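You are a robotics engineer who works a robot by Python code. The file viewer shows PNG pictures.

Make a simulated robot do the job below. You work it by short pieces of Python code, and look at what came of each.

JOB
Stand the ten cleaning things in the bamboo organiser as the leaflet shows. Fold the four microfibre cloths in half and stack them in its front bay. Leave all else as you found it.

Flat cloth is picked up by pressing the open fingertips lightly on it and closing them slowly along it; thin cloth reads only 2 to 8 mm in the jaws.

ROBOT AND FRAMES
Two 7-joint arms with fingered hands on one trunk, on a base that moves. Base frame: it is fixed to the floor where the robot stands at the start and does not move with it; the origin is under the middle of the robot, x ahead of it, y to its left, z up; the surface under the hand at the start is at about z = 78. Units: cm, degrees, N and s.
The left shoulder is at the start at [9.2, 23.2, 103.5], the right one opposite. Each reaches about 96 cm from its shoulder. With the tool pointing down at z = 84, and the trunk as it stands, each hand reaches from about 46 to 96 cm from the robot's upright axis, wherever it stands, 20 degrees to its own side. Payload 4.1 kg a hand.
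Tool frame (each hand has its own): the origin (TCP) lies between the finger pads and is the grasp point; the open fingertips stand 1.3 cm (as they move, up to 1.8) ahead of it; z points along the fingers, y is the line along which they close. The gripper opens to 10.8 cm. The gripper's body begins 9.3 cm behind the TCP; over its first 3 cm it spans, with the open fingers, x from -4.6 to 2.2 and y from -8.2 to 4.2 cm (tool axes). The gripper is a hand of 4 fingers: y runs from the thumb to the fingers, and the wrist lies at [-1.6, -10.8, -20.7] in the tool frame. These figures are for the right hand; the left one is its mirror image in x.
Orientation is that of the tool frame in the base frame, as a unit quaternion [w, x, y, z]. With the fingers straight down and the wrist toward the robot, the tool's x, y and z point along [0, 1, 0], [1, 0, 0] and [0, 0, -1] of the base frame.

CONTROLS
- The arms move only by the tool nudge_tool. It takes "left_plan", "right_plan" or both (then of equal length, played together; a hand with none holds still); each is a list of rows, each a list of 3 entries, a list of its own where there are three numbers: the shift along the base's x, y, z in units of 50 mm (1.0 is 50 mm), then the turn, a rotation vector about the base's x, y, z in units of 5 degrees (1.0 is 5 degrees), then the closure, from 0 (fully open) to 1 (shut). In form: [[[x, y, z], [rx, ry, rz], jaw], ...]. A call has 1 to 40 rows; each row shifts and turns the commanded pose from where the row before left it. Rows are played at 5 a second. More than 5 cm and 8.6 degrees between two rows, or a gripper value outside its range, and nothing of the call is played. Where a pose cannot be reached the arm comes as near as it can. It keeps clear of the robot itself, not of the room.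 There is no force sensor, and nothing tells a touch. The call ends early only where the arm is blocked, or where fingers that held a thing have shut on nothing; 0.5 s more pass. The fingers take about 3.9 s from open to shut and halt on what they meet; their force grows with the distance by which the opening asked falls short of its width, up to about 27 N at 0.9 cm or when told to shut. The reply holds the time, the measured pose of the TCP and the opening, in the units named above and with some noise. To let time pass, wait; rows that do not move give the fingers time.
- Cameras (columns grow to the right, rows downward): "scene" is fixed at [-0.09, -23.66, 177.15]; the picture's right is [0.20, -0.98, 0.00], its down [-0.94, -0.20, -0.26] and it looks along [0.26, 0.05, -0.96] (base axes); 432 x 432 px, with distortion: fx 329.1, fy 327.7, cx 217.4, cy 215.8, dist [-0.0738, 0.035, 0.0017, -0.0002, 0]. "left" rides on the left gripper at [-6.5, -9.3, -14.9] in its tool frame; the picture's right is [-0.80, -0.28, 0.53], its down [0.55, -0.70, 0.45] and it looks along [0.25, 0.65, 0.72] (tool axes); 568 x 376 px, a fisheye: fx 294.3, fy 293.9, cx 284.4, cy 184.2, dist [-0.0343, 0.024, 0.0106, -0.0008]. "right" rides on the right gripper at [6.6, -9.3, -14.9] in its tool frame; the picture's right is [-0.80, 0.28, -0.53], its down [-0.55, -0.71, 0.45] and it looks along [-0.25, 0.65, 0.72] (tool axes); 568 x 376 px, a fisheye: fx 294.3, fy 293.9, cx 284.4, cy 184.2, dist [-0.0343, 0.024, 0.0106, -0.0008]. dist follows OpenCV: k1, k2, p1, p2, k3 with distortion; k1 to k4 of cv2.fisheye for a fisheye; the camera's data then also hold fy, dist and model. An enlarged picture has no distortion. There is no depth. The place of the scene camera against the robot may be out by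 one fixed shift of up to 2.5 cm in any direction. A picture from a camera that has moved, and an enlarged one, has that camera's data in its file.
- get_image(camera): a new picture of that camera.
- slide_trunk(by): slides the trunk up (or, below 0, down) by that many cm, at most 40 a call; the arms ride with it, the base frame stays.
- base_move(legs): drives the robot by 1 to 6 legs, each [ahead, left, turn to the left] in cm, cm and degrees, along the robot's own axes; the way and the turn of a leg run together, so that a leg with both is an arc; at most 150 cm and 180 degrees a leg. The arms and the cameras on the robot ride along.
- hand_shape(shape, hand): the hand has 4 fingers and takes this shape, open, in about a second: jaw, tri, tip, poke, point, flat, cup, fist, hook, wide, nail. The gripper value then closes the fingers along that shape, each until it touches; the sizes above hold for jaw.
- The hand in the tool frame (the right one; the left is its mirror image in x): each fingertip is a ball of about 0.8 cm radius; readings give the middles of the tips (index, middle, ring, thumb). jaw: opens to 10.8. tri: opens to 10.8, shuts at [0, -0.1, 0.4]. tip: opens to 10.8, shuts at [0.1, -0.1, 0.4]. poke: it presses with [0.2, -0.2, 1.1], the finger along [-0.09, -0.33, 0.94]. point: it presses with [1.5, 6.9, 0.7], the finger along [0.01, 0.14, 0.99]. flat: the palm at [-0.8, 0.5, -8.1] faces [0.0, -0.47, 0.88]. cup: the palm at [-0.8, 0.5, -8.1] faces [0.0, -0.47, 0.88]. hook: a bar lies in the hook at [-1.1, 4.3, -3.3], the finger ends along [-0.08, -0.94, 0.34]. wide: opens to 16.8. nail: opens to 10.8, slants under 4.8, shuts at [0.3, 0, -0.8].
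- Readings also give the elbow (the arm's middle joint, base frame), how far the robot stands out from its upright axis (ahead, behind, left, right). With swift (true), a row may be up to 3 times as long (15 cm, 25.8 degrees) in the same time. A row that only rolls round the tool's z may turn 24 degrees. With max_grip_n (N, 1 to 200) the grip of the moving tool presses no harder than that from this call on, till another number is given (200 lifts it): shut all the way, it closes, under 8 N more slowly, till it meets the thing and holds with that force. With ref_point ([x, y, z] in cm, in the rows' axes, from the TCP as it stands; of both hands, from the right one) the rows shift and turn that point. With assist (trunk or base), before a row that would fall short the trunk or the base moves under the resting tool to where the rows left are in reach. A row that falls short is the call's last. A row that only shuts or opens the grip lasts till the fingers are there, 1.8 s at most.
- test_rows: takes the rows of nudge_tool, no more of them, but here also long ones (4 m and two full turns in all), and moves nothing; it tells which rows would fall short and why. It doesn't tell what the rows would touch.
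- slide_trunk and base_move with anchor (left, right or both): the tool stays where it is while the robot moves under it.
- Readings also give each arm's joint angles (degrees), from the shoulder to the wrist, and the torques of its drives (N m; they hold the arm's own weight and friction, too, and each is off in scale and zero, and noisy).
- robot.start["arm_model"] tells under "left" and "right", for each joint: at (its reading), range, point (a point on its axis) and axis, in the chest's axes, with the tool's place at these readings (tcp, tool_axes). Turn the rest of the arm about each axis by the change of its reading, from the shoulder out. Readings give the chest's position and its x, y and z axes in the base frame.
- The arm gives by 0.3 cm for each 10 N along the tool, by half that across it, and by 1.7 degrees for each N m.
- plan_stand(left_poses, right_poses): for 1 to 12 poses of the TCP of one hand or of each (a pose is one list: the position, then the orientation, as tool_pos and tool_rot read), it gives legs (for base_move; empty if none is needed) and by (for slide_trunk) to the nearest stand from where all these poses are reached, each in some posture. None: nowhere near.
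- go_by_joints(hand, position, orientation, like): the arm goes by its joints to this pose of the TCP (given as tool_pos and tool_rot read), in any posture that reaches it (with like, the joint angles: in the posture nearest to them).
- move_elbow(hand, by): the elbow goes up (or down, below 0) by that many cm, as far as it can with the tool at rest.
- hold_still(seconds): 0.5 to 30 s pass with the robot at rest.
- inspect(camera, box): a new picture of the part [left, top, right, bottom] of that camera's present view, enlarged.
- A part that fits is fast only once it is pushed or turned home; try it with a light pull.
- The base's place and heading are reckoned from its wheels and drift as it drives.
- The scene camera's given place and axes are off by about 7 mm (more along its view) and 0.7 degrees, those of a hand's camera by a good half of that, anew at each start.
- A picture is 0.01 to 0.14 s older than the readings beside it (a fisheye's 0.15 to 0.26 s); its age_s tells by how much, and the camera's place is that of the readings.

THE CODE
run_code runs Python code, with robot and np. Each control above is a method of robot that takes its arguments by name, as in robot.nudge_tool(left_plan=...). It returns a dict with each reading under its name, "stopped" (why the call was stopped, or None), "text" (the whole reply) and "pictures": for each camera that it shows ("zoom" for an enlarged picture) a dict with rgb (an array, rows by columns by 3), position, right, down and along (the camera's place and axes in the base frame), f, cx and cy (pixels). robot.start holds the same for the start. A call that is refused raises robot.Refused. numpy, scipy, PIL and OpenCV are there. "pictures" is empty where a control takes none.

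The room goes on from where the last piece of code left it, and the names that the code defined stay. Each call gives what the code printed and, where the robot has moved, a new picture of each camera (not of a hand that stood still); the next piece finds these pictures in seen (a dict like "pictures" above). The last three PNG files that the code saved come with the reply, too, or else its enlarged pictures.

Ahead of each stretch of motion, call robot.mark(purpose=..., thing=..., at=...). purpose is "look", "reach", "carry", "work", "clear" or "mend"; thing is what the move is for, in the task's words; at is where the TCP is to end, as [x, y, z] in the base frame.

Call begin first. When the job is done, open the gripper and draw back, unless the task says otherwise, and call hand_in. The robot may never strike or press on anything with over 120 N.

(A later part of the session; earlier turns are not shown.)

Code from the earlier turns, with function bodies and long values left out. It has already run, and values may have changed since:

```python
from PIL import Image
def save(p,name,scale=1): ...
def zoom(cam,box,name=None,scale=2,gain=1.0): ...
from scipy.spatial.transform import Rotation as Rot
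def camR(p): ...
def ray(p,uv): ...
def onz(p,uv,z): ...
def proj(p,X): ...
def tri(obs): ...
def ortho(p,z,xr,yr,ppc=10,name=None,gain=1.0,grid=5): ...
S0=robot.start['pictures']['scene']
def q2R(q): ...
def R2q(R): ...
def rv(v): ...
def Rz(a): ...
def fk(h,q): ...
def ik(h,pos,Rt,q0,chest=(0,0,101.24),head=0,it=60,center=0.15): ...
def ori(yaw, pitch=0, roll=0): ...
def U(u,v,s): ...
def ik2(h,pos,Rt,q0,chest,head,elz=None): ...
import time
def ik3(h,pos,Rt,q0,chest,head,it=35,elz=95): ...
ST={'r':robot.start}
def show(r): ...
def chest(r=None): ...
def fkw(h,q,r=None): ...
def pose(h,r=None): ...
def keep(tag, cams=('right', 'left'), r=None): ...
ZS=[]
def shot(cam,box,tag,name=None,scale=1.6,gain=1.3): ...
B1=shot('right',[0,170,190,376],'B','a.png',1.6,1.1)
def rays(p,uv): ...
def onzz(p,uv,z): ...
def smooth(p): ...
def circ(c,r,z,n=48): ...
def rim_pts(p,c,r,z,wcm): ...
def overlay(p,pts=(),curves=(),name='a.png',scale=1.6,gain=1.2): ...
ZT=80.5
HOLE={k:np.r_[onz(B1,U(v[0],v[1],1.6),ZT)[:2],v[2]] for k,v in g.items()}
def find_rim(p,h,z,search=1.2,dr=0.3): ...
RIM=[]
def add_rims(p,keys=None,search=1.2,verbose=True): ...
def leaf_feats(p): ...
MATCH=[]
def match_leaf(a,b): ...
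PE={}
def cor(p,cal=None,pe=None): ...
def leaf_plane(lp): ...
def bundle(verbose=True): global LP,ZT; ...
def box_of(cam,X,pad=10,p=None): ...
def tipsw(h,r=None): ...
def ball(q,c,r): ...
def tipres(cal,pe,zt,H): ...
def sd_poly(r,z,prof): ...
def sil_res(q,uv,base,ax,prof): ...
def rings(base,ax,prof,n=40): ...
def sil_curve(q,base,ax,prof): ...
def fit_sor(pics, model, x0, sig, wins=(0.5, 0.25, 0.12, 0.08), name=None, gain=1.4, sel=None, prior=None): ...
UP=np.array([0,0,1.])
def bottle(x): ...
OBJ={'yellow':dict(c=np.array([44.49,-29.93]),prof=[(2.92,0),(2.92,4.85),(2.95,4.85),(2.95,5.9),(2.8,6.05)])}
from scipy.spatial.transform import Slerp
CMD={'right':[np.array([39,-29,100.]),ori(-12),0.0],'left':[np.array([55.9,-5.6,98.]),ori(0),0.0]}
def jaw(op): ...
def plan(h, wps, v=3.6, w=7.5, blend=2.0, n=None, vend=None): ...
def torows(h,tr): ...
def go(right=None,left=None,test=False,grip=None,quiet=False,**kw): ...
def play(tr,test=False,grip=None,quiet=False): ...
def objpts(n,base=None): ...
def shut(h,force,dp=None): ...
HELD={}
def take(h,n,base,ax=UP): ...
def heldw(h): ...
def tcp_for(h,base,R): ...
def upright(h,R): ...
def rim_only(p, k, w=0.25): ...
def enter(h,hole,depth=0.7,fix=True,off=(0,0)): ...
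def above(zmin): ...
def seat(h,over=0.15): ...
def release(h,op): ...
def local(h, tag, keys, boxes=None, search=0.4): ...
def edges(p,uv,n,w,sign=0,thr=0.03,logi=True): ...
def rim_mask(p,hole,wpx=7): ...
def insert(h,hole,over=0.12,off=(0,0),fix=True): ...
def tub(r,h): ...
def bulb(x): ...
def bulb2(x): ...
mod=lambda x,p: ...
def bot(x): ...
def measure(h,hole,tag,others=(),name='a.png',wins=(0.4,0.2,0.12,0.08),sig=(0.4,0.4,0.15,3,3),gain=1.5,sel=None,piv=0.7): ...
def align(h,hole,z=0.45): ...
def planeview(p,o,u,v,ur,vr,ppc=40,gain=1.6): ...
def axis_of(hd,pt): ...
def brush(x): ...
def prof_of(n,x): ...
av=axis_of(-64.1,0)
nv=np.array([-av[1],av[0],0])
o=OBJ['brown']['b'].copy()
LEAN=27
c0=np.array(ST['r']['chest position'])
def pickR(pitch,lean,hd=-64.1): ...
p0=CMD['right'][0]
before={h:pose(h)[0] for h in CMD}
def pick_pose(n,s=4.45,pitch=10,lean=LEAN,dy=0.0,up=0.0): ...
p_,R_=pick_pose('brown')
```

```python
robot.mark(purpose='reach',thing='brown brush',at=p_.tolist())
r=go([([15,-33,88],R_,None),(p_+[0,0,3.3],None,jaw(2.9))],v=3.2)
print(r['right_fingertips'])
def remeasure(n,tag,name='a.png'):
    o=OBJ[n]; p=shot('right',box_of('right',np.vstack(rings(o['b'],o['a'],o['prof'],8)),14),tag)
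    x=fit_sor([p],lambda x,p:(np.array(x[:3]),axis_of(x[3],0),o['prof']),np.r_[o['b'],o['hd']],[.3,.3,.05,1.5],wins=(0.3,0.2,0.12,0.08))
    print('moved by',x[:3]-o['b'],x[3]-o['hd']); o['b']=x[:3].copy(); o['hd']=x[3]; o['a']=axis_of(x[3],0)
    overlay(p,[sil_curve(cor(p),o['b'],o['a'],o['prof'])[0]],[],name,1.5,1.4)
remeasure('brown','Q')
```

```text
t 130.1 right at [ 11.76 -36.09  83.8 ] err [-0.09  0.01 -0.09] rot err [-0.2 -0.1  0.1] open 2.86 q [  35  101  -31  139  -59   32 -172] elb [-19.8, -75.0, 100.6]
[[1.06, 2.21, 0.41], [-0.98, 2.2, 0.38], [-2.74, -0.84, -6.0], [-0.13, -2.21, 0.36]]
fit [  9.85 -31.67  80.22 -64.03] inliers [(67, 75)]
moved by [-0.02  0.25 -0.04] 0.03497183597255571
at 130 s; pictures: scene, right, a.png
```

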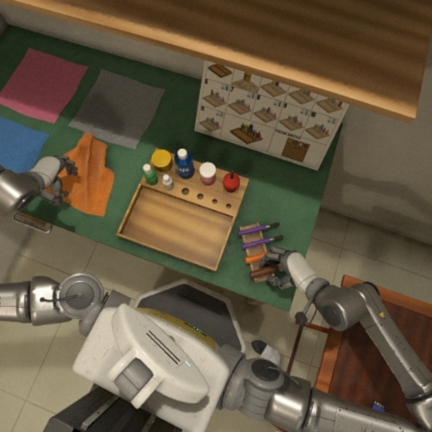

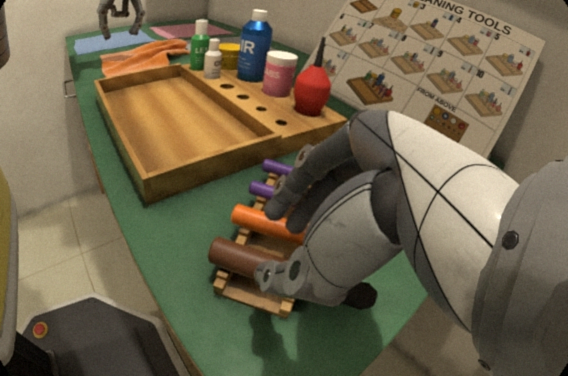

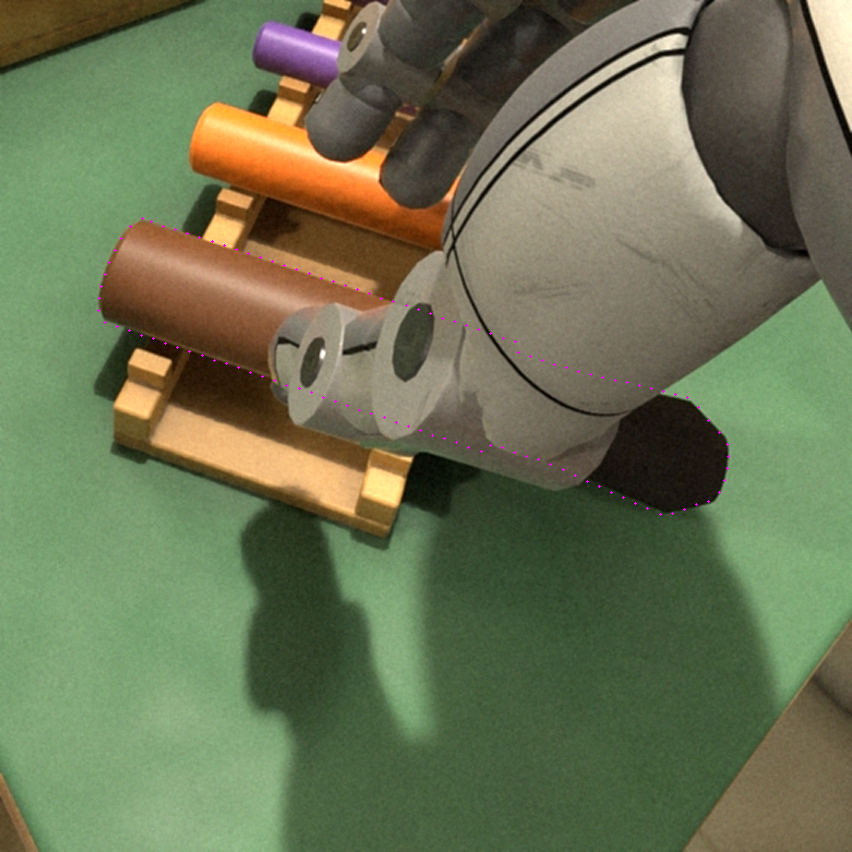

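```python
p=shot('right',[205,70,305,140],'Q'); add_rims(p,['f3','f4','f5','f6'],0.6)
p=shot('right',[320,0,550,160],'Q'); print(match_leaf(p,ZS[0]),match_leaf(p,ZS[4]))
t0=time.time(); bundle(); print(time.time()-t0)
remeasure('brown','Q')
```

```text
right Q [('f3', [30.9, -7.97, 1.21]), ('f4', [30.2, -12.76, 1.01]), ('f5', [29.53, -17.34, 0.81]), ('f6', [28.89, -21.73, 0.81])]
482 257
rms rim cm 0.011 leaf 0.025 [array([-1.3,  0.3, -1. ,  0. ,  0.7, -1. ,  0.1, -0.1, -0.8, -0.1,  0.5, -1.1])]
right [ 0.19 -0.11 -0.47  0.2   0.12  0.13] sd [0.04 0.04 0.06 0.05 0.04 0.04]
left [ 0.19  0.43  0.81 -0.15  0.15  0.23] sd [0.04 0.04 0.06 0.06 0.06 0.05]
scene [-1.06 -0.5  -2.49  0.5   0.38  0.25] sd [0.17 0.15 0.13 0.1  0.09 0.04]
ZT 80.90591036016737 0.059096472381386045 LP [-0.04 -1.85 -0.32]
{'b1': [38.41, 0.49, 3.01], 'b2': [37.3, -7.04, 2.71], 'b3': [36.25, -14.17, 2.42], 'b4': [35.17, -21.5, 2.12], 'f1': [32.32, 2.4, 1.8], 'f2': [31.5, -3.15, 1.5], 'f3': [30.75, -8.3, 1.2], 'f4': [30.05, -13.06, 1.0], 'f5': [29.38, -17.61, 0.81], 'f6': [28.74, -21.97, 0.81]}
{('left', 'A'): [0.03, 0.03, -0.0, -0.03, -0.0, -0.0], ('right', 'A'): [-0.02, 0.09, -0.05, 0.04, 0.0, 0.1], ('right', 'B'): [0.0, -0.0, -0.06, 0.02, 0.0, -0.0], ('left', 'C'): [-0.01, 0.02, 0.01, 0.02, -0.01, 0.01], ('right', 'C'): [0.01, 0.0, -0.06, 0.02, 0.02, -0.03], ('right', 'D'): [0.0, -0.01, 0.05, -0.06, 0.02, -0.0], ('right', 'F'): [-0.01, -0.01, -0.03, 0.0, 0.01, -0.03], ('left', 'H'): [-0.01, -0.02, 0.01, 0.0, 0.0, -0.0], ('left', 'L'): [-0.02, -0.02, -0.02, -0.02, 0.01, -0.0], ('right', 'L'): [0.0, 0.0, 0.0, 0.0, 0.0, 0.0], ('right', 'N'): [0.01, -0.04, 0.0, -0.03, -0.01, -0.01], ('left', 'N'): [-0.03, 0.01, -0.04, 0.03, 0.04, -0.01], ('right', 'N2'): [0.02, 0.03, -0.03, 0.02, -0.0, 0.01], ('right', 'P'):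 [-0.01, -0.01, -0.01, -0.01, 0.01, 0.0], ('right', 'P2'): [0.03, -0.01, -0.01, -0.0, -0.02, 0.0], ('right', 'E'): [-0.01, -0.04, 0.24, 0.03, -0.09, 0.01], ('right', 'Q'): [-0.0, -0.02, -0.0, -0.05, 0.02, -0.08]}
4.889681816101074
fit [  9.86 -31.8   80.2  -64.16] inliers [(66, 73)]
moved by [ 0.01 -0.13 -0.02] -0.13512347757534826
at 130 s; pictures: a.png
```

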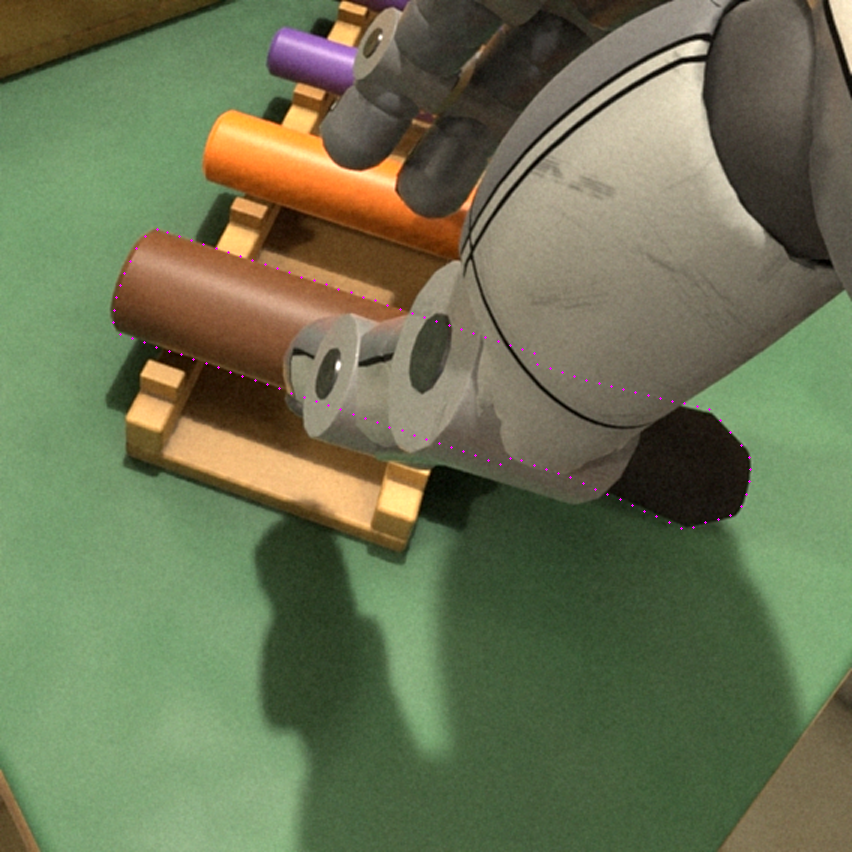

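```python
RIM[:]=[x_ for x_ in RIM if x_[0]['tag']!='E']; MATCH[:]=[m for m in MATCH if 'E' not in (m[0]['tag'],m[1]['tag'])]; PE.pop(('right','E'),None)
bundle(); ZF=ZT-1.95
remeasure('brown','Q')
p_,R_=pick_pose('brown',s=4.4,dy=0.1); p_=p_+[0,0,-0.1]
def carry_path(n,hole,p_,R_,yaw,z=1.2):
    b=R_.T@(OBJ[n]['b']-p_); a=R_.T@OBJ[n]['a']; H=HOLE[hole]
    Rf=ori(yaw,0,LEAN-90); aw=Rf@a; ax=np.cross(aw,UP); Rf=rv(ax/np.linalg.norm(ax)*np.degrees(np.arccos(aw@UP)))@Rf
    tg=np.array([H[0],H[1],ZT+z])-Rf@b; S=Slerp([0,1],Rot.from_matrix([R_,Rf]))
    back=Rz(-8)@np.array([-1,0,0])
    m2=tg+back*5+[0,0,4.5]; m1=0.5*(p_+m2); m1[2]=92
    return [(p_+[0,0,4],R_,None),(p_+[1,2,9],S(0.12).as_matrix(),None),(m1,S(0.5).as_matrix(),None),(m2,Rf,None),(tg+[0,0,1.8],Rf,None),(tg,Rf,None)]
W=carry_path('brown','f3',p_,R_,102)
go([(p_,R_,None)]+W,test=True,blend=0.8)
```

```text
rms rim cm 0.011 leaf 0.026 [array([-1.2,  0.3, -0.9, -0. ,  0.7, -1. ,  0.2, -0. , -0.7, -0.1,  0.6, -1.1])]
right [ 0.17 -0.12 -0.47  0.18  0.14  0.1 ] sd [0.04 0.04 0.06 0.05 0.05 0.04]
left [ 0.18  0.42  0.79 -0.16  0.17  0.22] sd [0.04 0.04 0.06 0.06 0.06 0.05]
scene [-1.06 -0.46 -2.44  0.49  0.41  0.25] sd [0.17 0.16 0.13 0.11 0.09 0.05]
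ZT 80.92671727775858 0.05947619024209375 LP [-0.03 -1.87 -0.3 ]
{'b1': [38.4, 0.49, 3.01], 'b2': [37.3, -7.04, 2.71], 'b3': [36.25, -14.18, 2.42], 'b4': [35.17, -21.5, 2.12], 'f1': [32.31, 2.4, 1.8], 'f2': [31.5, -3.15, 1.5], 'f3': [30.74, -8.3, 1.2], 'f4': [30.04, -13.06, 1.01], 'f5': [29.38, -17.62, 0.81], 'f6': [28.73, -21.97, 0.81]}
{('left', 'A'): [0.03, 0.04, -0.0, -0.04, -0.01, -0.01], ('right', 'A'): [-0.02, 0.08, -0.01, 0.06, -0.02, 0.1], ('right', 'B'): [0.0, -0.01, -0.01, 0.03, -0.01, -0.0], ('left', 'C'): [-0.0, 0.02, 0.0, 0.02, -0.01, 0.01], ('right', 'C'): [0.01, -0.01, -0.02, 0.02, -0.0, -0.03], ('right', 'D'): [-0.0, -0.01, 0.07, -0.06, 0.0, 0.01], ('right', 'F'): [-0.01, -0.01, -0.01, -0.0, 0.01, -0.03], ('left', 'H'): [-0.01, -0.02, 0.02, 0.0, 0.0, -0.0], ('left', 'L'): [-0.02, -0.02, -0.02, -0.02, 0.01, 0.0], ('right', 'L'): [0.0, 0.0, 0.0, 0.0, 0.0, 0.0], ('right', 'N'): [0.01, -0.04, 0.01, -0.03, -0.01, -0.01], ('left', 'N'): [-0.03, 0.01, -0.04, 0.04, 0.04, -0.01], ('right', 'N2'): [0.02, 0.02, -0.03, 0.02, -0.0, 0.01], ('right', 'P'): [-0.01, -0.01, -0.0, -0.01, 0.01, 0.0], ('right', 'P2'): [0.04, -0.01, -0.0, -0.01, -0.02, 0.0], ('right', 'Q'): [-0.01, -0.03, 0.03, -0.03, 0.02, -0.08]}
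fit [  9.87 -31.8   80.21 -64.06] inliers [(63, 68)]
moved by [ 0.01 -0.    0.01] 0.0976526854650217
21 rows: every row is in reach
right fingertips at the last pose, as now bent (base frame): [[29.9, -6.4, 85.6], [30.8, -6.2, 87.3], [26.6, -10.1, 91.8], [31.3, -10.7, 86.6]]
at 130 s; pictures: scene, a.png
```

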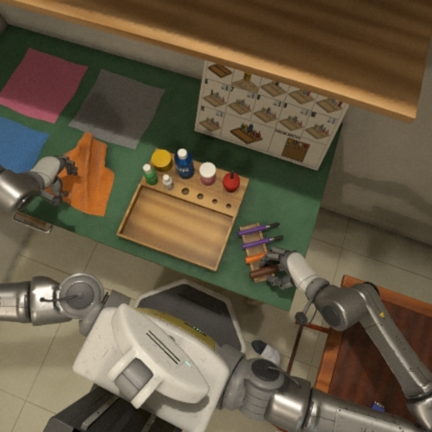

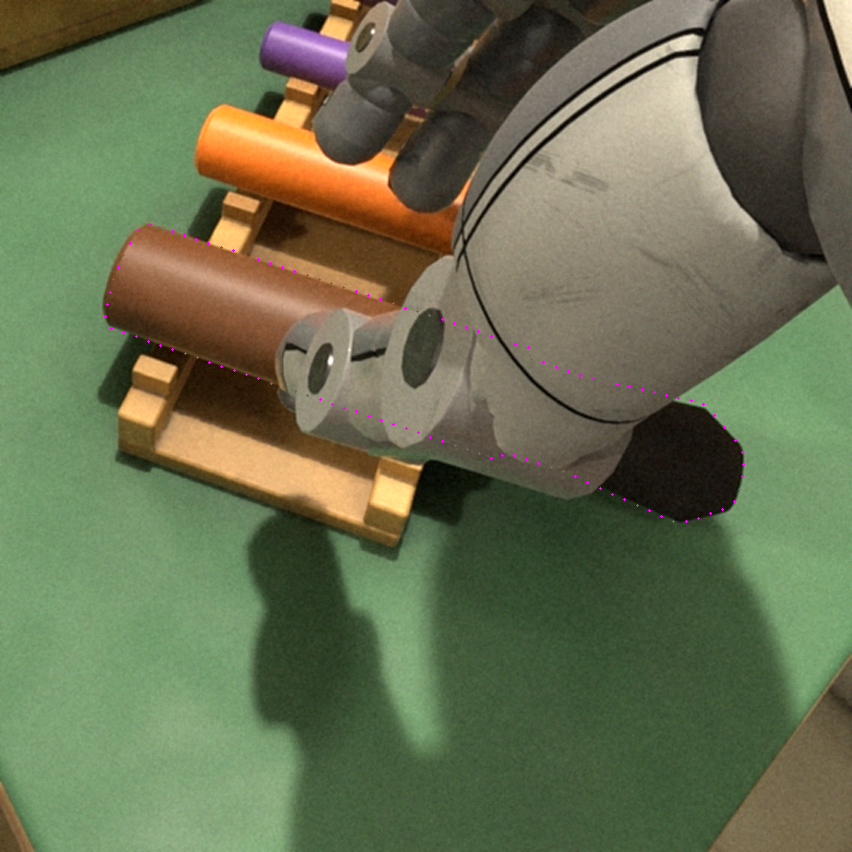

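```python
r=go([(p_+[0,0,2],R_,None),(p_,R_,None)],v=1.3,blend=0.3)
p=shot('right',[170,130,400,350],'Q2','b.png',1.4,1.4)
r=shut('right',12)
take('right','brown',OBJ['brown']['b'],OBJ['brown']['a'])
o=OBJ['brown']; p=shot('right',[170,130,400,350],'Q2'); overlay(p,[sil_curve(cor(p),o['b'],o['a'],o['prof'])[0]],[],'a.png',1.4,1.4);
```

```text
t 131.3 right at [ 11.73 -35.92  80.83] err [0.   0.06 0.4 ] rot err [ 0.3 -0.9 -0.1] open 2.9 q [  25   94  -23  139  -69   34 -168] elb [-19.1, -75.7, 96.1]
t 132.6 right at [ 11.67 -35.96  80.36] err [-0.06  0.02 -0.07] rot err [-0.  -0.   0.1] open 1.87 q [  26   94  -24  139  -70   35 -167] elb [-19.0, -75.7, 96.0]
tips [[1.03, 1.68, 0.38], [-0.94, 1.54, 0.31], [-2.74, -0.71, -6.44], [-0.03, -1.69, 0.32]]
at 133 s; pictures: scene, right, b.png, a.png
```

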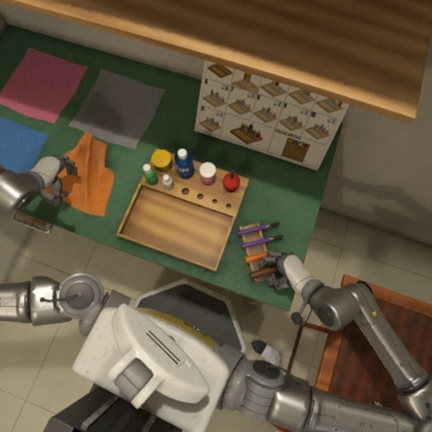

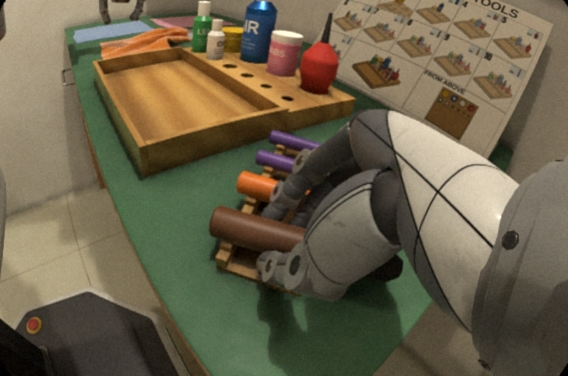

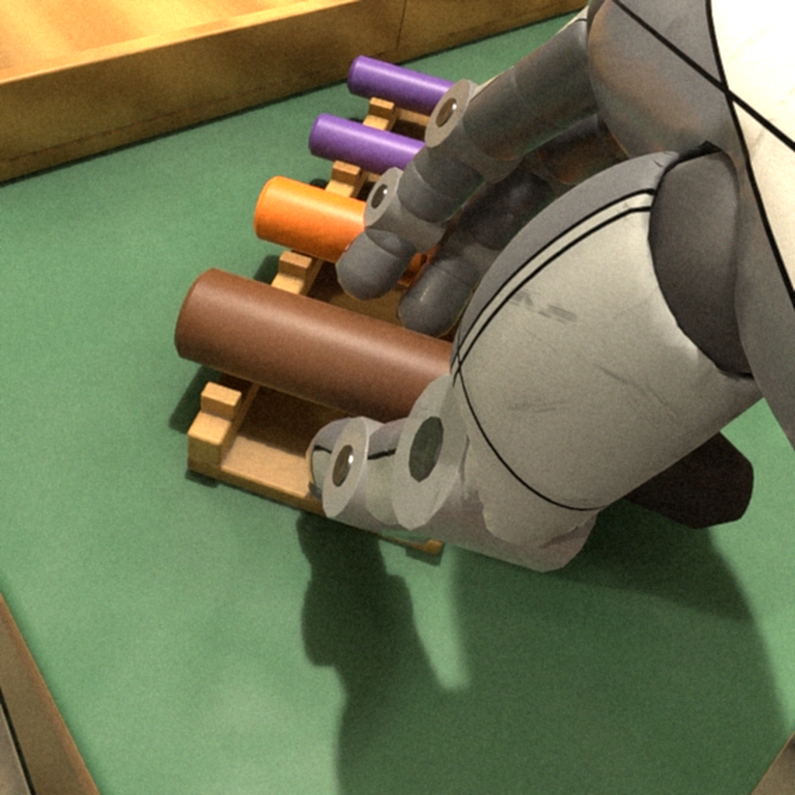

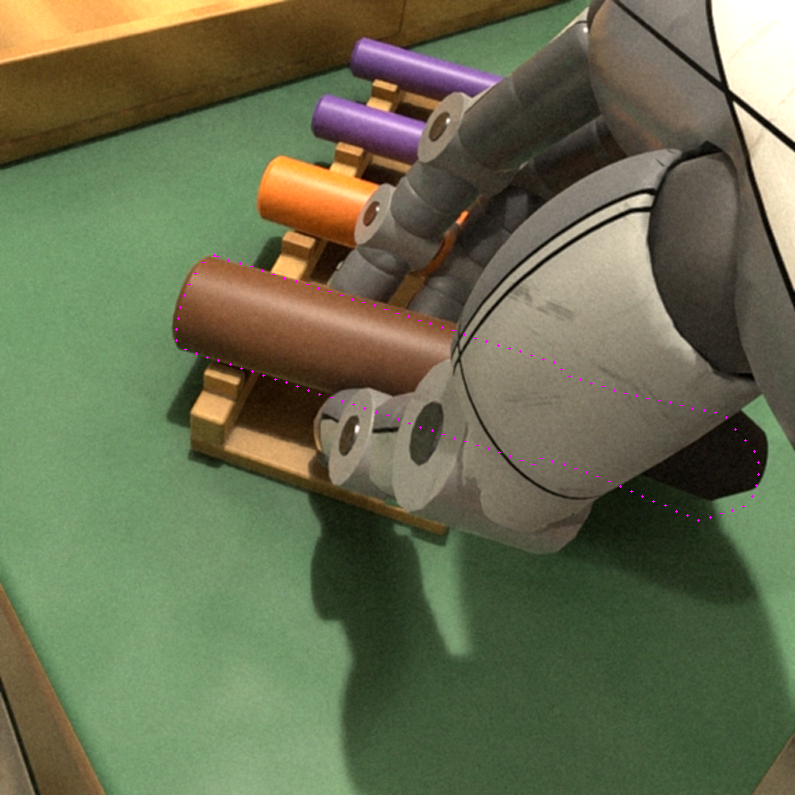

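```python
def inhand(h,tag,name='a.png',sig=(0.3,0.3,0.3,4,4),wins=(0.5,0.3,0.2,0.12,0.08),pivot=4.5):
    b,a=heldw(h); prof=OBJ[HELD[h]['n']]['prof']; p=shot(h,box_of(h,np.vstack(rings(b,a,prof,8)),18),tag)
    e1=np.cross(a,CMD[h][1][:,1]); e1/=np.linalg.norm(e1); e2=np.cross(a,e1)
    def model(x,_):
        a2=rv(x[3]*e1+x[4]*e2)@a; return b+x[0]*e1+x[1]*e2+x[2]*a+(a-a2)*pivot,a2,prof
    x=fit_sor([p],model,np.zeros(5),sig,wins=wins); b2,a2,_=model(x,0); take(h,HELD[h]['n'],b2,a2)
    overlay(p,[sil_curve(cor(p),b2,a2,prof)[0]],[],name,1.4,1.4); print('in hand: end',HELD[h]['b'],'axis',HELD[h]['a'])
def carry(hole,yaw,z=1.6):
    p_,R_=CMD['right'][:2]; n=HELD['right']['n']; OBJ[n]['b'],OBJ[n]['a']=heldw('right')
    W=carry_path(n,hole,p_,R_,yaw,z)
    robot.mark(purpose='carry',thing=NAMES[n],at=(W[-1][0]-[0,0,z+1.95]).tolist())
    return go(W,blend=1.2,v=3.2,w=7.5)
NAMES={'brown':'brown brush','orange':'orange keycap puller','p1':'purple brush','p2':'purple brush'}
inhand('right','Q2','b.png',sig=(0.15,0.15,0.15,3,4))
r=carry('f3',102)
inhand('right','R','a.png',sig=(0.15,0.15,0.15,3,3))
```

```text
fit [ 0.25 -0.01 -0.07  1.14  2.82] inliers [(63, 69)]
in hand: end [4.03 0.04 2.3 ] axis [-0.87  0.02 -0.5 ]
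t 137.9 right at [30.74 -8.39 87.1 ] err [-0.04  0.04 -0.06] rot err [ 0.  -0.   0.2] open 1.84 q [ 114   43  -85  126 -142   33 -163] elb [14.1, -52.9, 113.2]
fit [ 0.14 -0.03 -0.16 -0.47  1.14] inliers [(62, 68)]
in hand: end [4.2  0.1  2.33] axis [-0.86  0.01 -0.51]
at 138 s; pictures: scene, right, b.png, a.png
```

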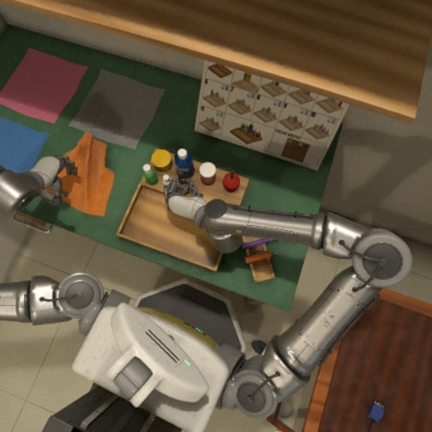

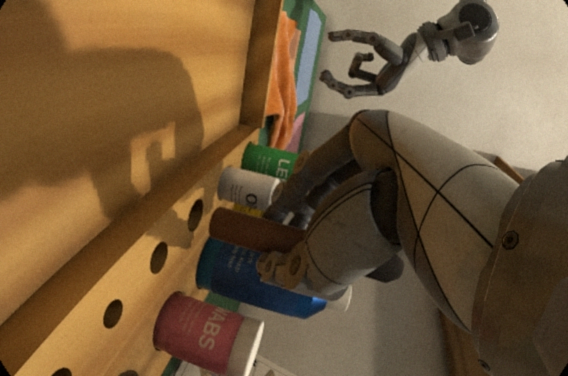

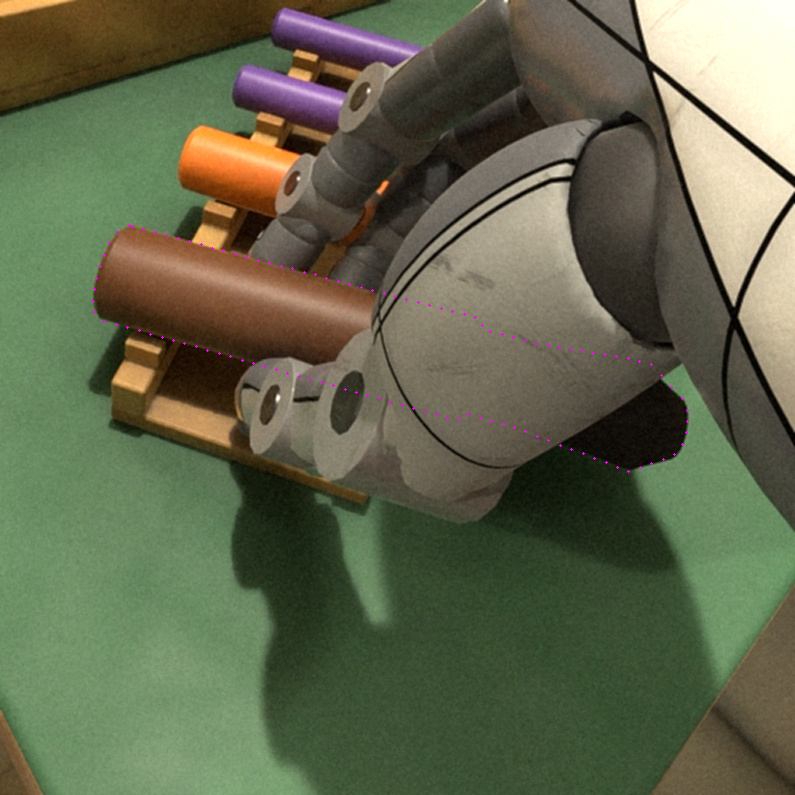

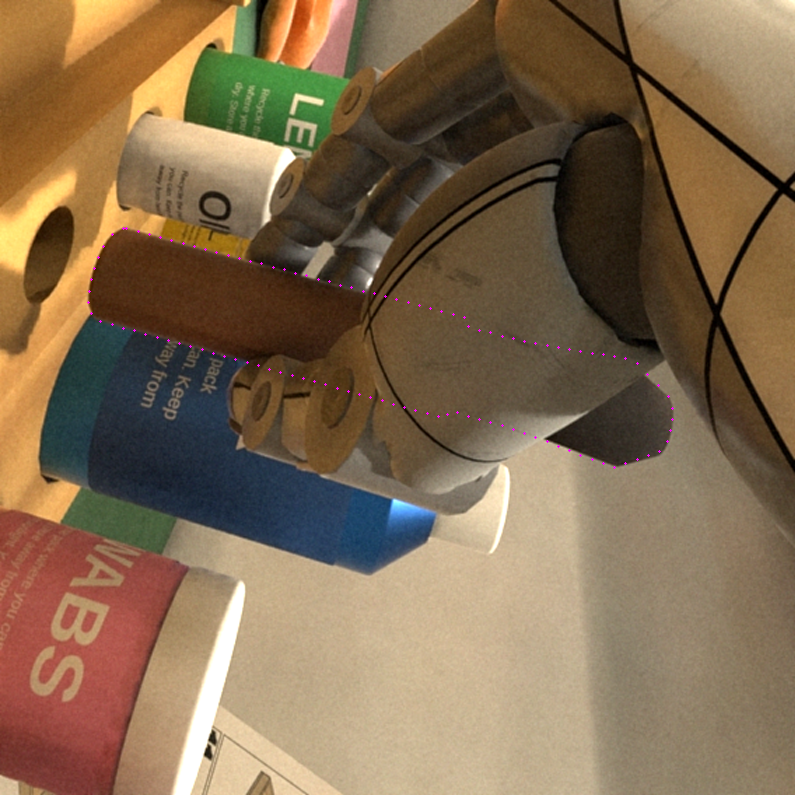

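```python
b,a=heldw('right'); X=np.vstack(rings(b,a,OBJ['brown']['prof'],8)+[circ(HOLE['f3'],1.2,ZT,8)])
pl=shot('left',[480,0,568,100],'R'); ps=shot('scene',box_of('scene',X,8),'R'); pr=shot('right',[90,180,260,340],'R')
ims=[]
for pp in (pl,ps,pr):
    q=cor(pp); ims.append(overlay(pp,[proj(q,circ(HOLE[k],HOLE[k][2],ZT,40)) for k in ('f1','f2','f3','f4','f5')]+[sil_curve(q,b,a,OBJ['brown']['prof'])[0]],[],None,800/pp['rgb'].shape[0],1.4)[:800,:800])
Image.fromarray(np.hstack(ims[:2])).save('a.png'); Image.fromarray(ims[2]).save('b.png'); print(b,a)
```

```text
[30.68 -8.25 82.37] [-0.02 -0.01  1.  ]
at 138 s; pictures: a.png, b.png
```

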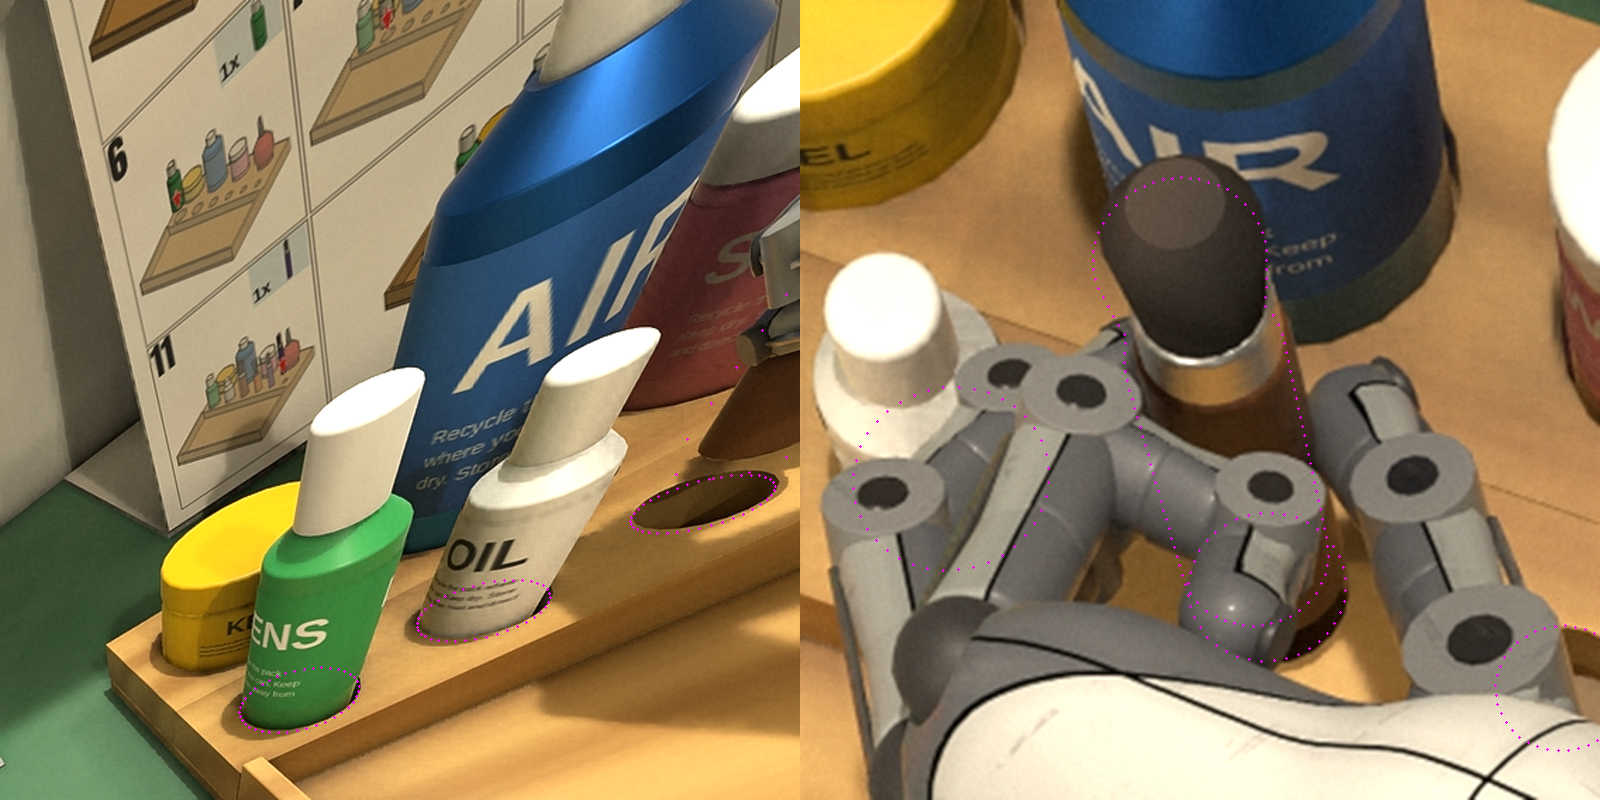

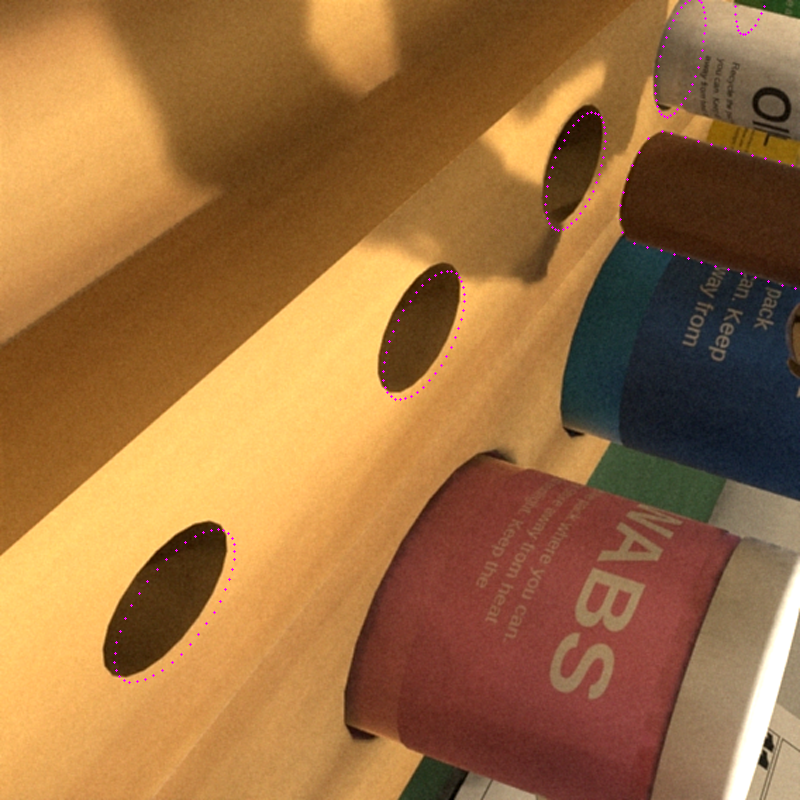

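```python
add_rims(pr,['f3','f4','f5'],0.7); add_rims(pl,['f3'],0.5)
p=shot('right',[0,230,180,376],'R'); add_rims(p,['f4','f5','f6'],0.7)
p=shot('left',[330,0,520,90],'R'); print(match_leaf(p,ZS[0]),match_leaf(p,ZS[4]))
bundle(); ZF=ZT-1.95
def measure3(h,hole,tag,others=('scene','left'),name='a.png',wins=(0.35,0.2,0.12,0.08),sig=(0.3,0.3,0.3,3,3),pivot=4.5):
    b,a=heldw(h); prof=OBJ[HELD[h]['n']]['prof']; Hh=HOLE[hole]
    X=np.vstack(rings(b,a,prof,8)+[circ(Hh,Hh[2],ZT,8)])
    pics=[shot(h,box_of(h,X,14),tag)]
    if 'scene' in others: pics.append(shot('scene',box_of('scene',X,6),'B'))
    if 'left' in others: pics.append(shot('left',[480,0,568,100],'R'))
    for pp in pics: rim_mask(pp,hole,4 if pp['cam']==h else 3)
    def model(x,p):
        a2=rv([x[3],x[4],0])@a; return b+x[:3]+(a-a2)*pivot,a2,prof
    x=fit_sor(pics,model,np.zeros(5),sig,wins=wins)
    b2,a2,_=model(x,None); take(h,HELD[h]['n'],b2,a2); ims=[]; s=660 if len(pics)==3 else 850
    for pp in pics:
        q=cor(pp); ims.append(overlay(pp,[proj(q,circ(Hh,Hh[2],ZT,40)),sil_curve(q,b2,a2,prof)[0]],[],None,s/pp['rgb'].shape[0],1.5)[:s-1,:s-1])
    Image.fromarray(np.hstack(ims)).save(name)
    print('bottom',b2,'off hole',b2[:2]-Hh[:2],'above top',round(b2[2]-ZT,2),'tilt',np.degrees(a2[:2]).round(1)); return pics
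pics=measure3('right','f3','R')
```

```text
right R [('f3', [30.45, -8.4, 1.2]), ('f4', [29.77, -13.12, 1.0]), ('f5', [29.12, -17.66, 0.81])]
left R [('f3', [30.84, -8.47, 1.22])]
right R [('f4', [29.75, -13.13, 0.98]), ('f5', [29.1, -17.66, 0.79]), ('f6', [28.49, -22.0, 0.8])]
0 0
rms rim cm 0.011 leaf 0.026 [array([-0.9, -0.4, -0.5, -0.7,  1. , -1.3, -0.4, -0.5, -1.2, -0.5,  0.1, -1.3])]
right [ 0.14 -0.06 -0.42  0.16  0.14  0.11] sd [0.04 0.03 0.05 0.05 0.04 0.04]
left [ 0.23  0.45  0.82 -0.17  0.16  0.24] sd [0.04 0.04 0.06 0.06 0.06 0.05]
scene [-1.06 -0.48 -2.52  0.48  0.4   0.26] sd [0.17 0.15 0.12 0.1  0.09 0.04]
ZT 80.8720142919164 0.047558583023022474 LP [-0.03 -1.89 -0.28]
{'b1': [38.38, 0.46, 3.01], 'b2': [37.27, -7.06, 2.71], 'b3': [36.22, -14.19, 2.42], 'b4': [35.14, -21.52, 2.12], 'f1': [32.29, 2.38, 1.8], 'f2': [31.47, -3.17, 1.5], 'f3': [30.71, -8.32, 1.2], 'f4': [30.01, -13.08, 1.0], 'f5': [29.35, -17.63, 0.81], 'f6': [28.71, -21.99, 0.81]}
{('left', 'A'): [0.02, 0.03, -0.0, -0.06, -0.01, -0.01], ('right', 'A'): [-0.03, 0.09, -0.0, 0.06, -0.01, 0.11], ('right', 'B'): [-0.0, -0.01, -0.01, 0.03, -0.01, 0.0], ('left', 'C'): [-0.01, 0.01, 0.0, 0.01, -0.01, 0.01], ('right', 'C'): [0.0, -0.01, -0.01, 0.02, -0.0, -0.02], ('right', 'D'): [-0.0, -0.02, 0.08, -0.06, 0.0, 0.01], ('right', 'F'): [-0.01, -0.0, 0.0, -0.01, 0.01, -0.02], ('left', 'H'): [-0.01, -0.03, 0.02, -0.01, 0.01, -0.0], ('left', 'L'): [-0.02, -0.03, -0.02, -0.02, 0.01, 0.0], ('right', 'L'): [0.0, 0.0, 0.0, 0.0, 0.0, 0.0], ('right', 'N'): [0.0, -0.04, 0.01, -0.03, -0.0, -0.01], ('left', 'N'): [-0.03, 0.0, -0.03, 0.02, 0.03, -0.01], ('right', 'N2'): [0.01, 0.03, -0.03, 0.02, 0.0, 0.01], ('right', 'P'): [-0.02, -0.0, -0.0, -0.0, 0.01, 0.0], ('right', 'P2'): [0.03, -0.01, -0.0, -0.0, -0.01, 0.0], ('right',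 'Q'): [-0.02, -0.04, 0.04, -0.02, 0.01, -0.09], ('left', 'R'): [-0.02, 0.02, -0.04, 0.04, 0.03, -0.01], ('right', 'R'): [0.09, 0.01, -0.0, 0.02, -0.03, -0.03]}
fit [ 0.18 -0.03  0.02 -0.44  0.67] inliers [(55, 68), (51, 72), (2, 4)]
bottom [30.8  -8.31 82.39] off hole [0.09 0.01] above top 1.51 tilt [-0.3 -0.3]
at 138 s; pictures: a.png
```

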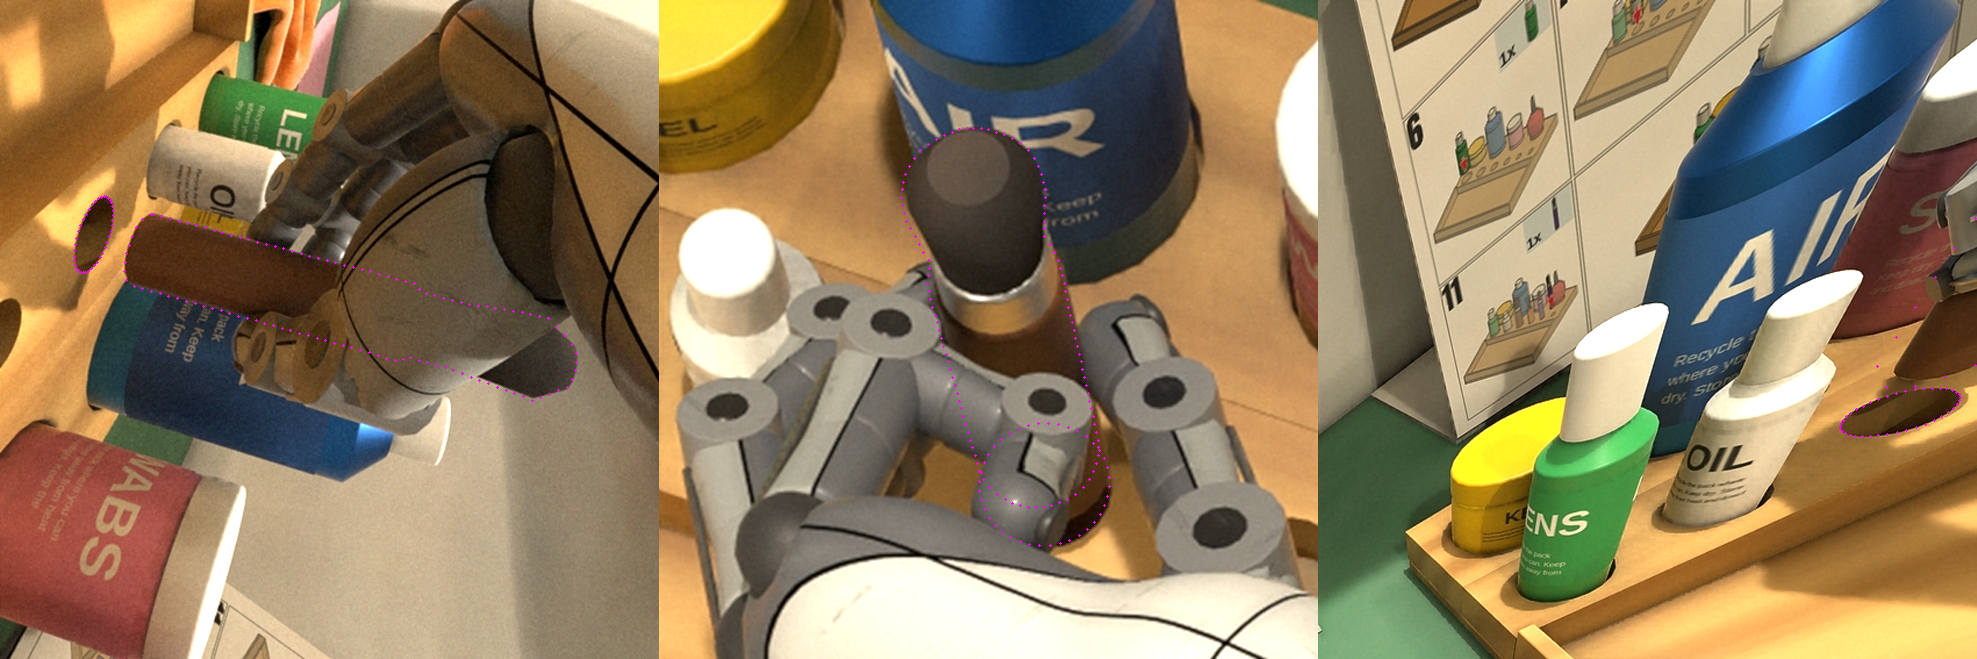

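```python
def measure3(h,hole,tag,others=('scene','left'),name='a.png',wins=(0.35,0.2,0.12,0.08),sig=(0.3,0.3,0.3,3,3),pivot=4.5,lbox=[500,20,568,100],ltag='R'):
    b,a=heldw(h); prof=OBJ[HELD[h]['n']]['prof']; Hh=HOLE[hole]
    X=np.vstack(rings(b,a,prof,8)+[circ(Hh,Hh[2],ZT,8)])
    pics=[shot(h,box_of(h,X,14),tag)]
    if 'scene' in others: pics.append(shot('scene',box_of('scene',X,6),'B'))
    if 'left' in others: pics.append(shot('left',lbox,ltag))
    for pp in pics: rim_mask(pp,hole,4 if pp['cam']==h else 3)
    def model(x,p):
        a2=rv([x[3],x[4],0])@a; pf=prof if (p is None or p['cam']!='left') else prof[:2]+[(prof[1][0],3.0)]
        return b+x[:3]+(a-a2)*pivot,a2,pf
    x=fit_sor(pics,model,np.zeros(5),sig,wins=wins)
    b2,a2,_=model(x,None); take(h,HELD[h]['n'],b2,a2); ims=[]; s=660 if len(pics)==3 else 850
    for pp in pics:
        q=cor(pp); ims.append(overlay(pp,[proj(q,circ(Hh,Hh[2],ZT,40)),sil_curve(q,*model(x,pp))[0]],[],None,s/pp['rgb'].shape[0],1.5)[:s-1,:s-1])
    Image.fromarray(np.hstack(ims)).save(name)
    print('bottom',b2,'off hole',b2[:2]-Hh[:2],'above top',round(b2[2]-ZT,2),'tilt',np.degrees(a2[:2]).round(1)); return pics
r=align('right','f3',0.45)
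local('right','R2',['f4','f5','f6'],search=0.6)
pics=measure3('right','f3','R2',wins=(0.25,0.12,0.08))
```

```text
t 139.4 right at [30.67 -8.45 86.02] err [-0.05 -0.03 -0.08] rot err [0.1 0.2 0.2] open 1.82 q [ 115   42  -87  126 -145   33 -159] elb [14.1, -52.3, 113.7]
rims ['f4', 'f5', 'f6'] pose error [ 0.09 -0.01 -0.02  0.05 -0.02 -0.04]
fit [ 0.04 -0.01 -0.03 -0.18 -1.59] inliers [(52, 56), (51, 69), (0, 0)]
bottom [30.88 -8.35 81.29] off hole [ 0.17 -0.03] above top 0.42 tilt [-1.6  0.2]
at 139 s; pictures: scene, right, a.png
```

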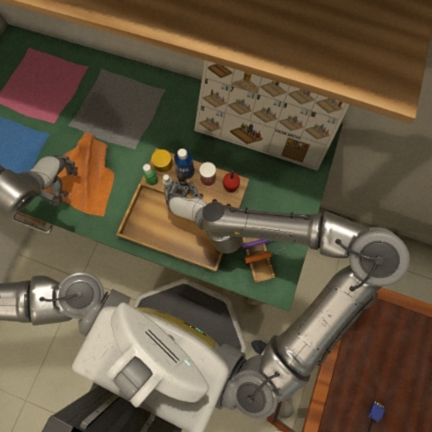

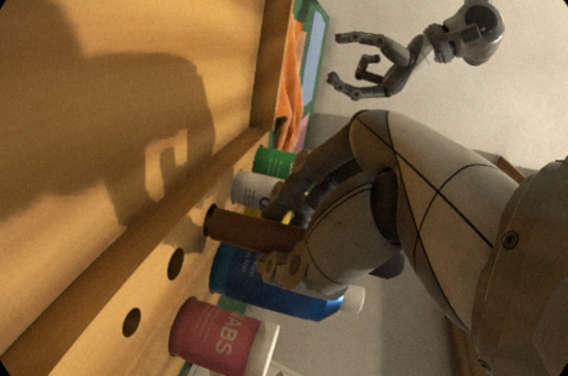

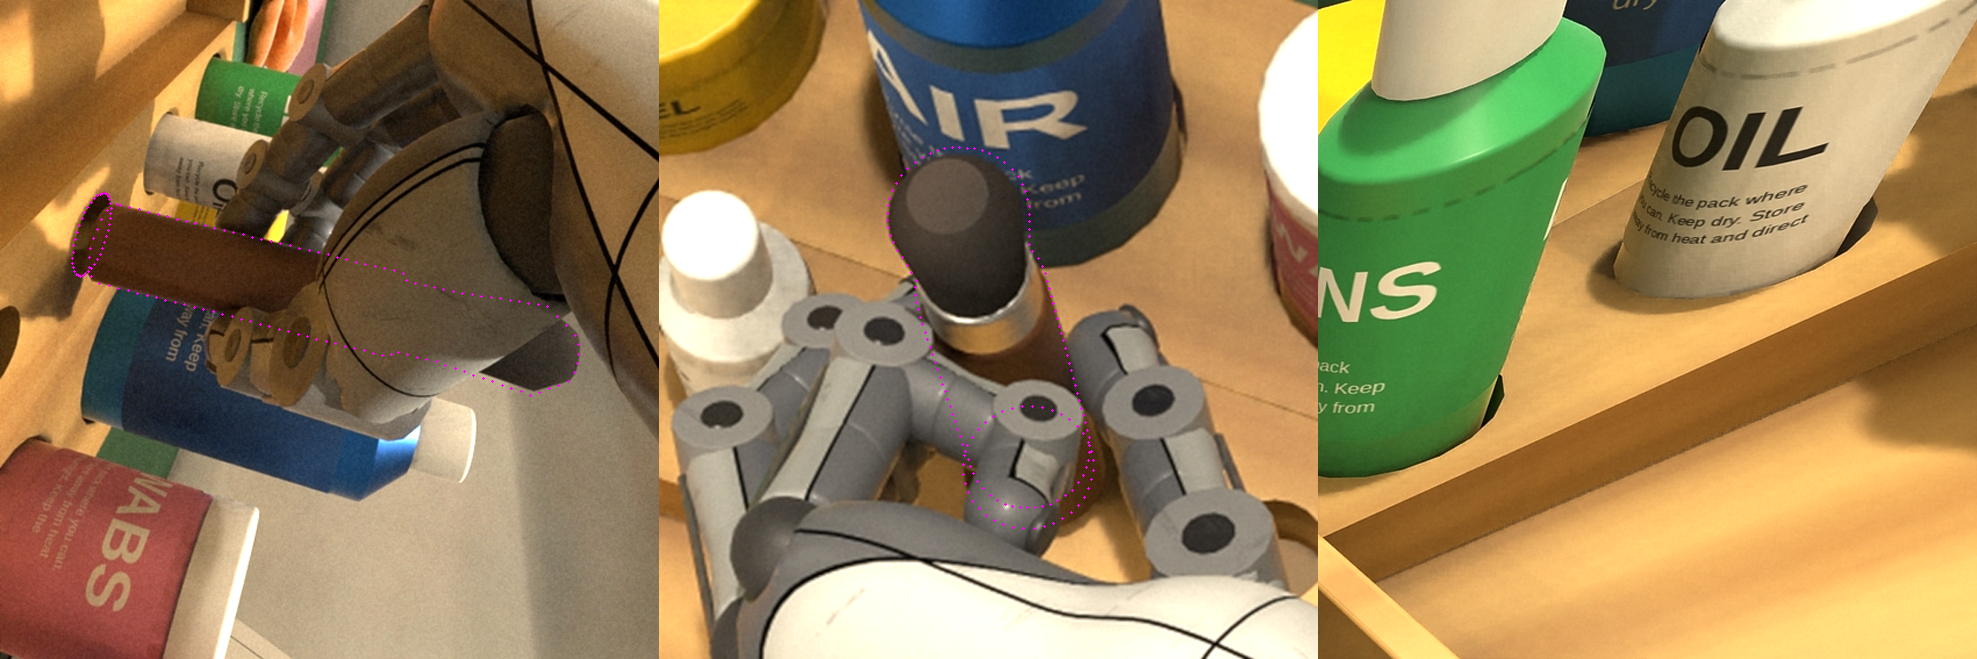

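```python
pics=measure3('right','f3','R2',wins=(0.35,0.2,0.12,0.08),lbox=[470,0,568,100]); print(ST['r']['right_fingertips'])
```

```text
fit [-0.09 -0.07 -0.04 -0.05 -0.44] inliers [(51, 64), (57, 75), (16, 25)]
bottom [30.82 -8.42 81.25] off hole [ 0.11 -0.1 ] above top 0.37 tilt [-2.   0.2]
[[0.92, 1.53, 0.46], [-0.9, 1.38, 0.25], [-2.72, -0.44, -7.09], [-0.03, -1.69, 0.32]]
at 139 s; pictures: a.png
```

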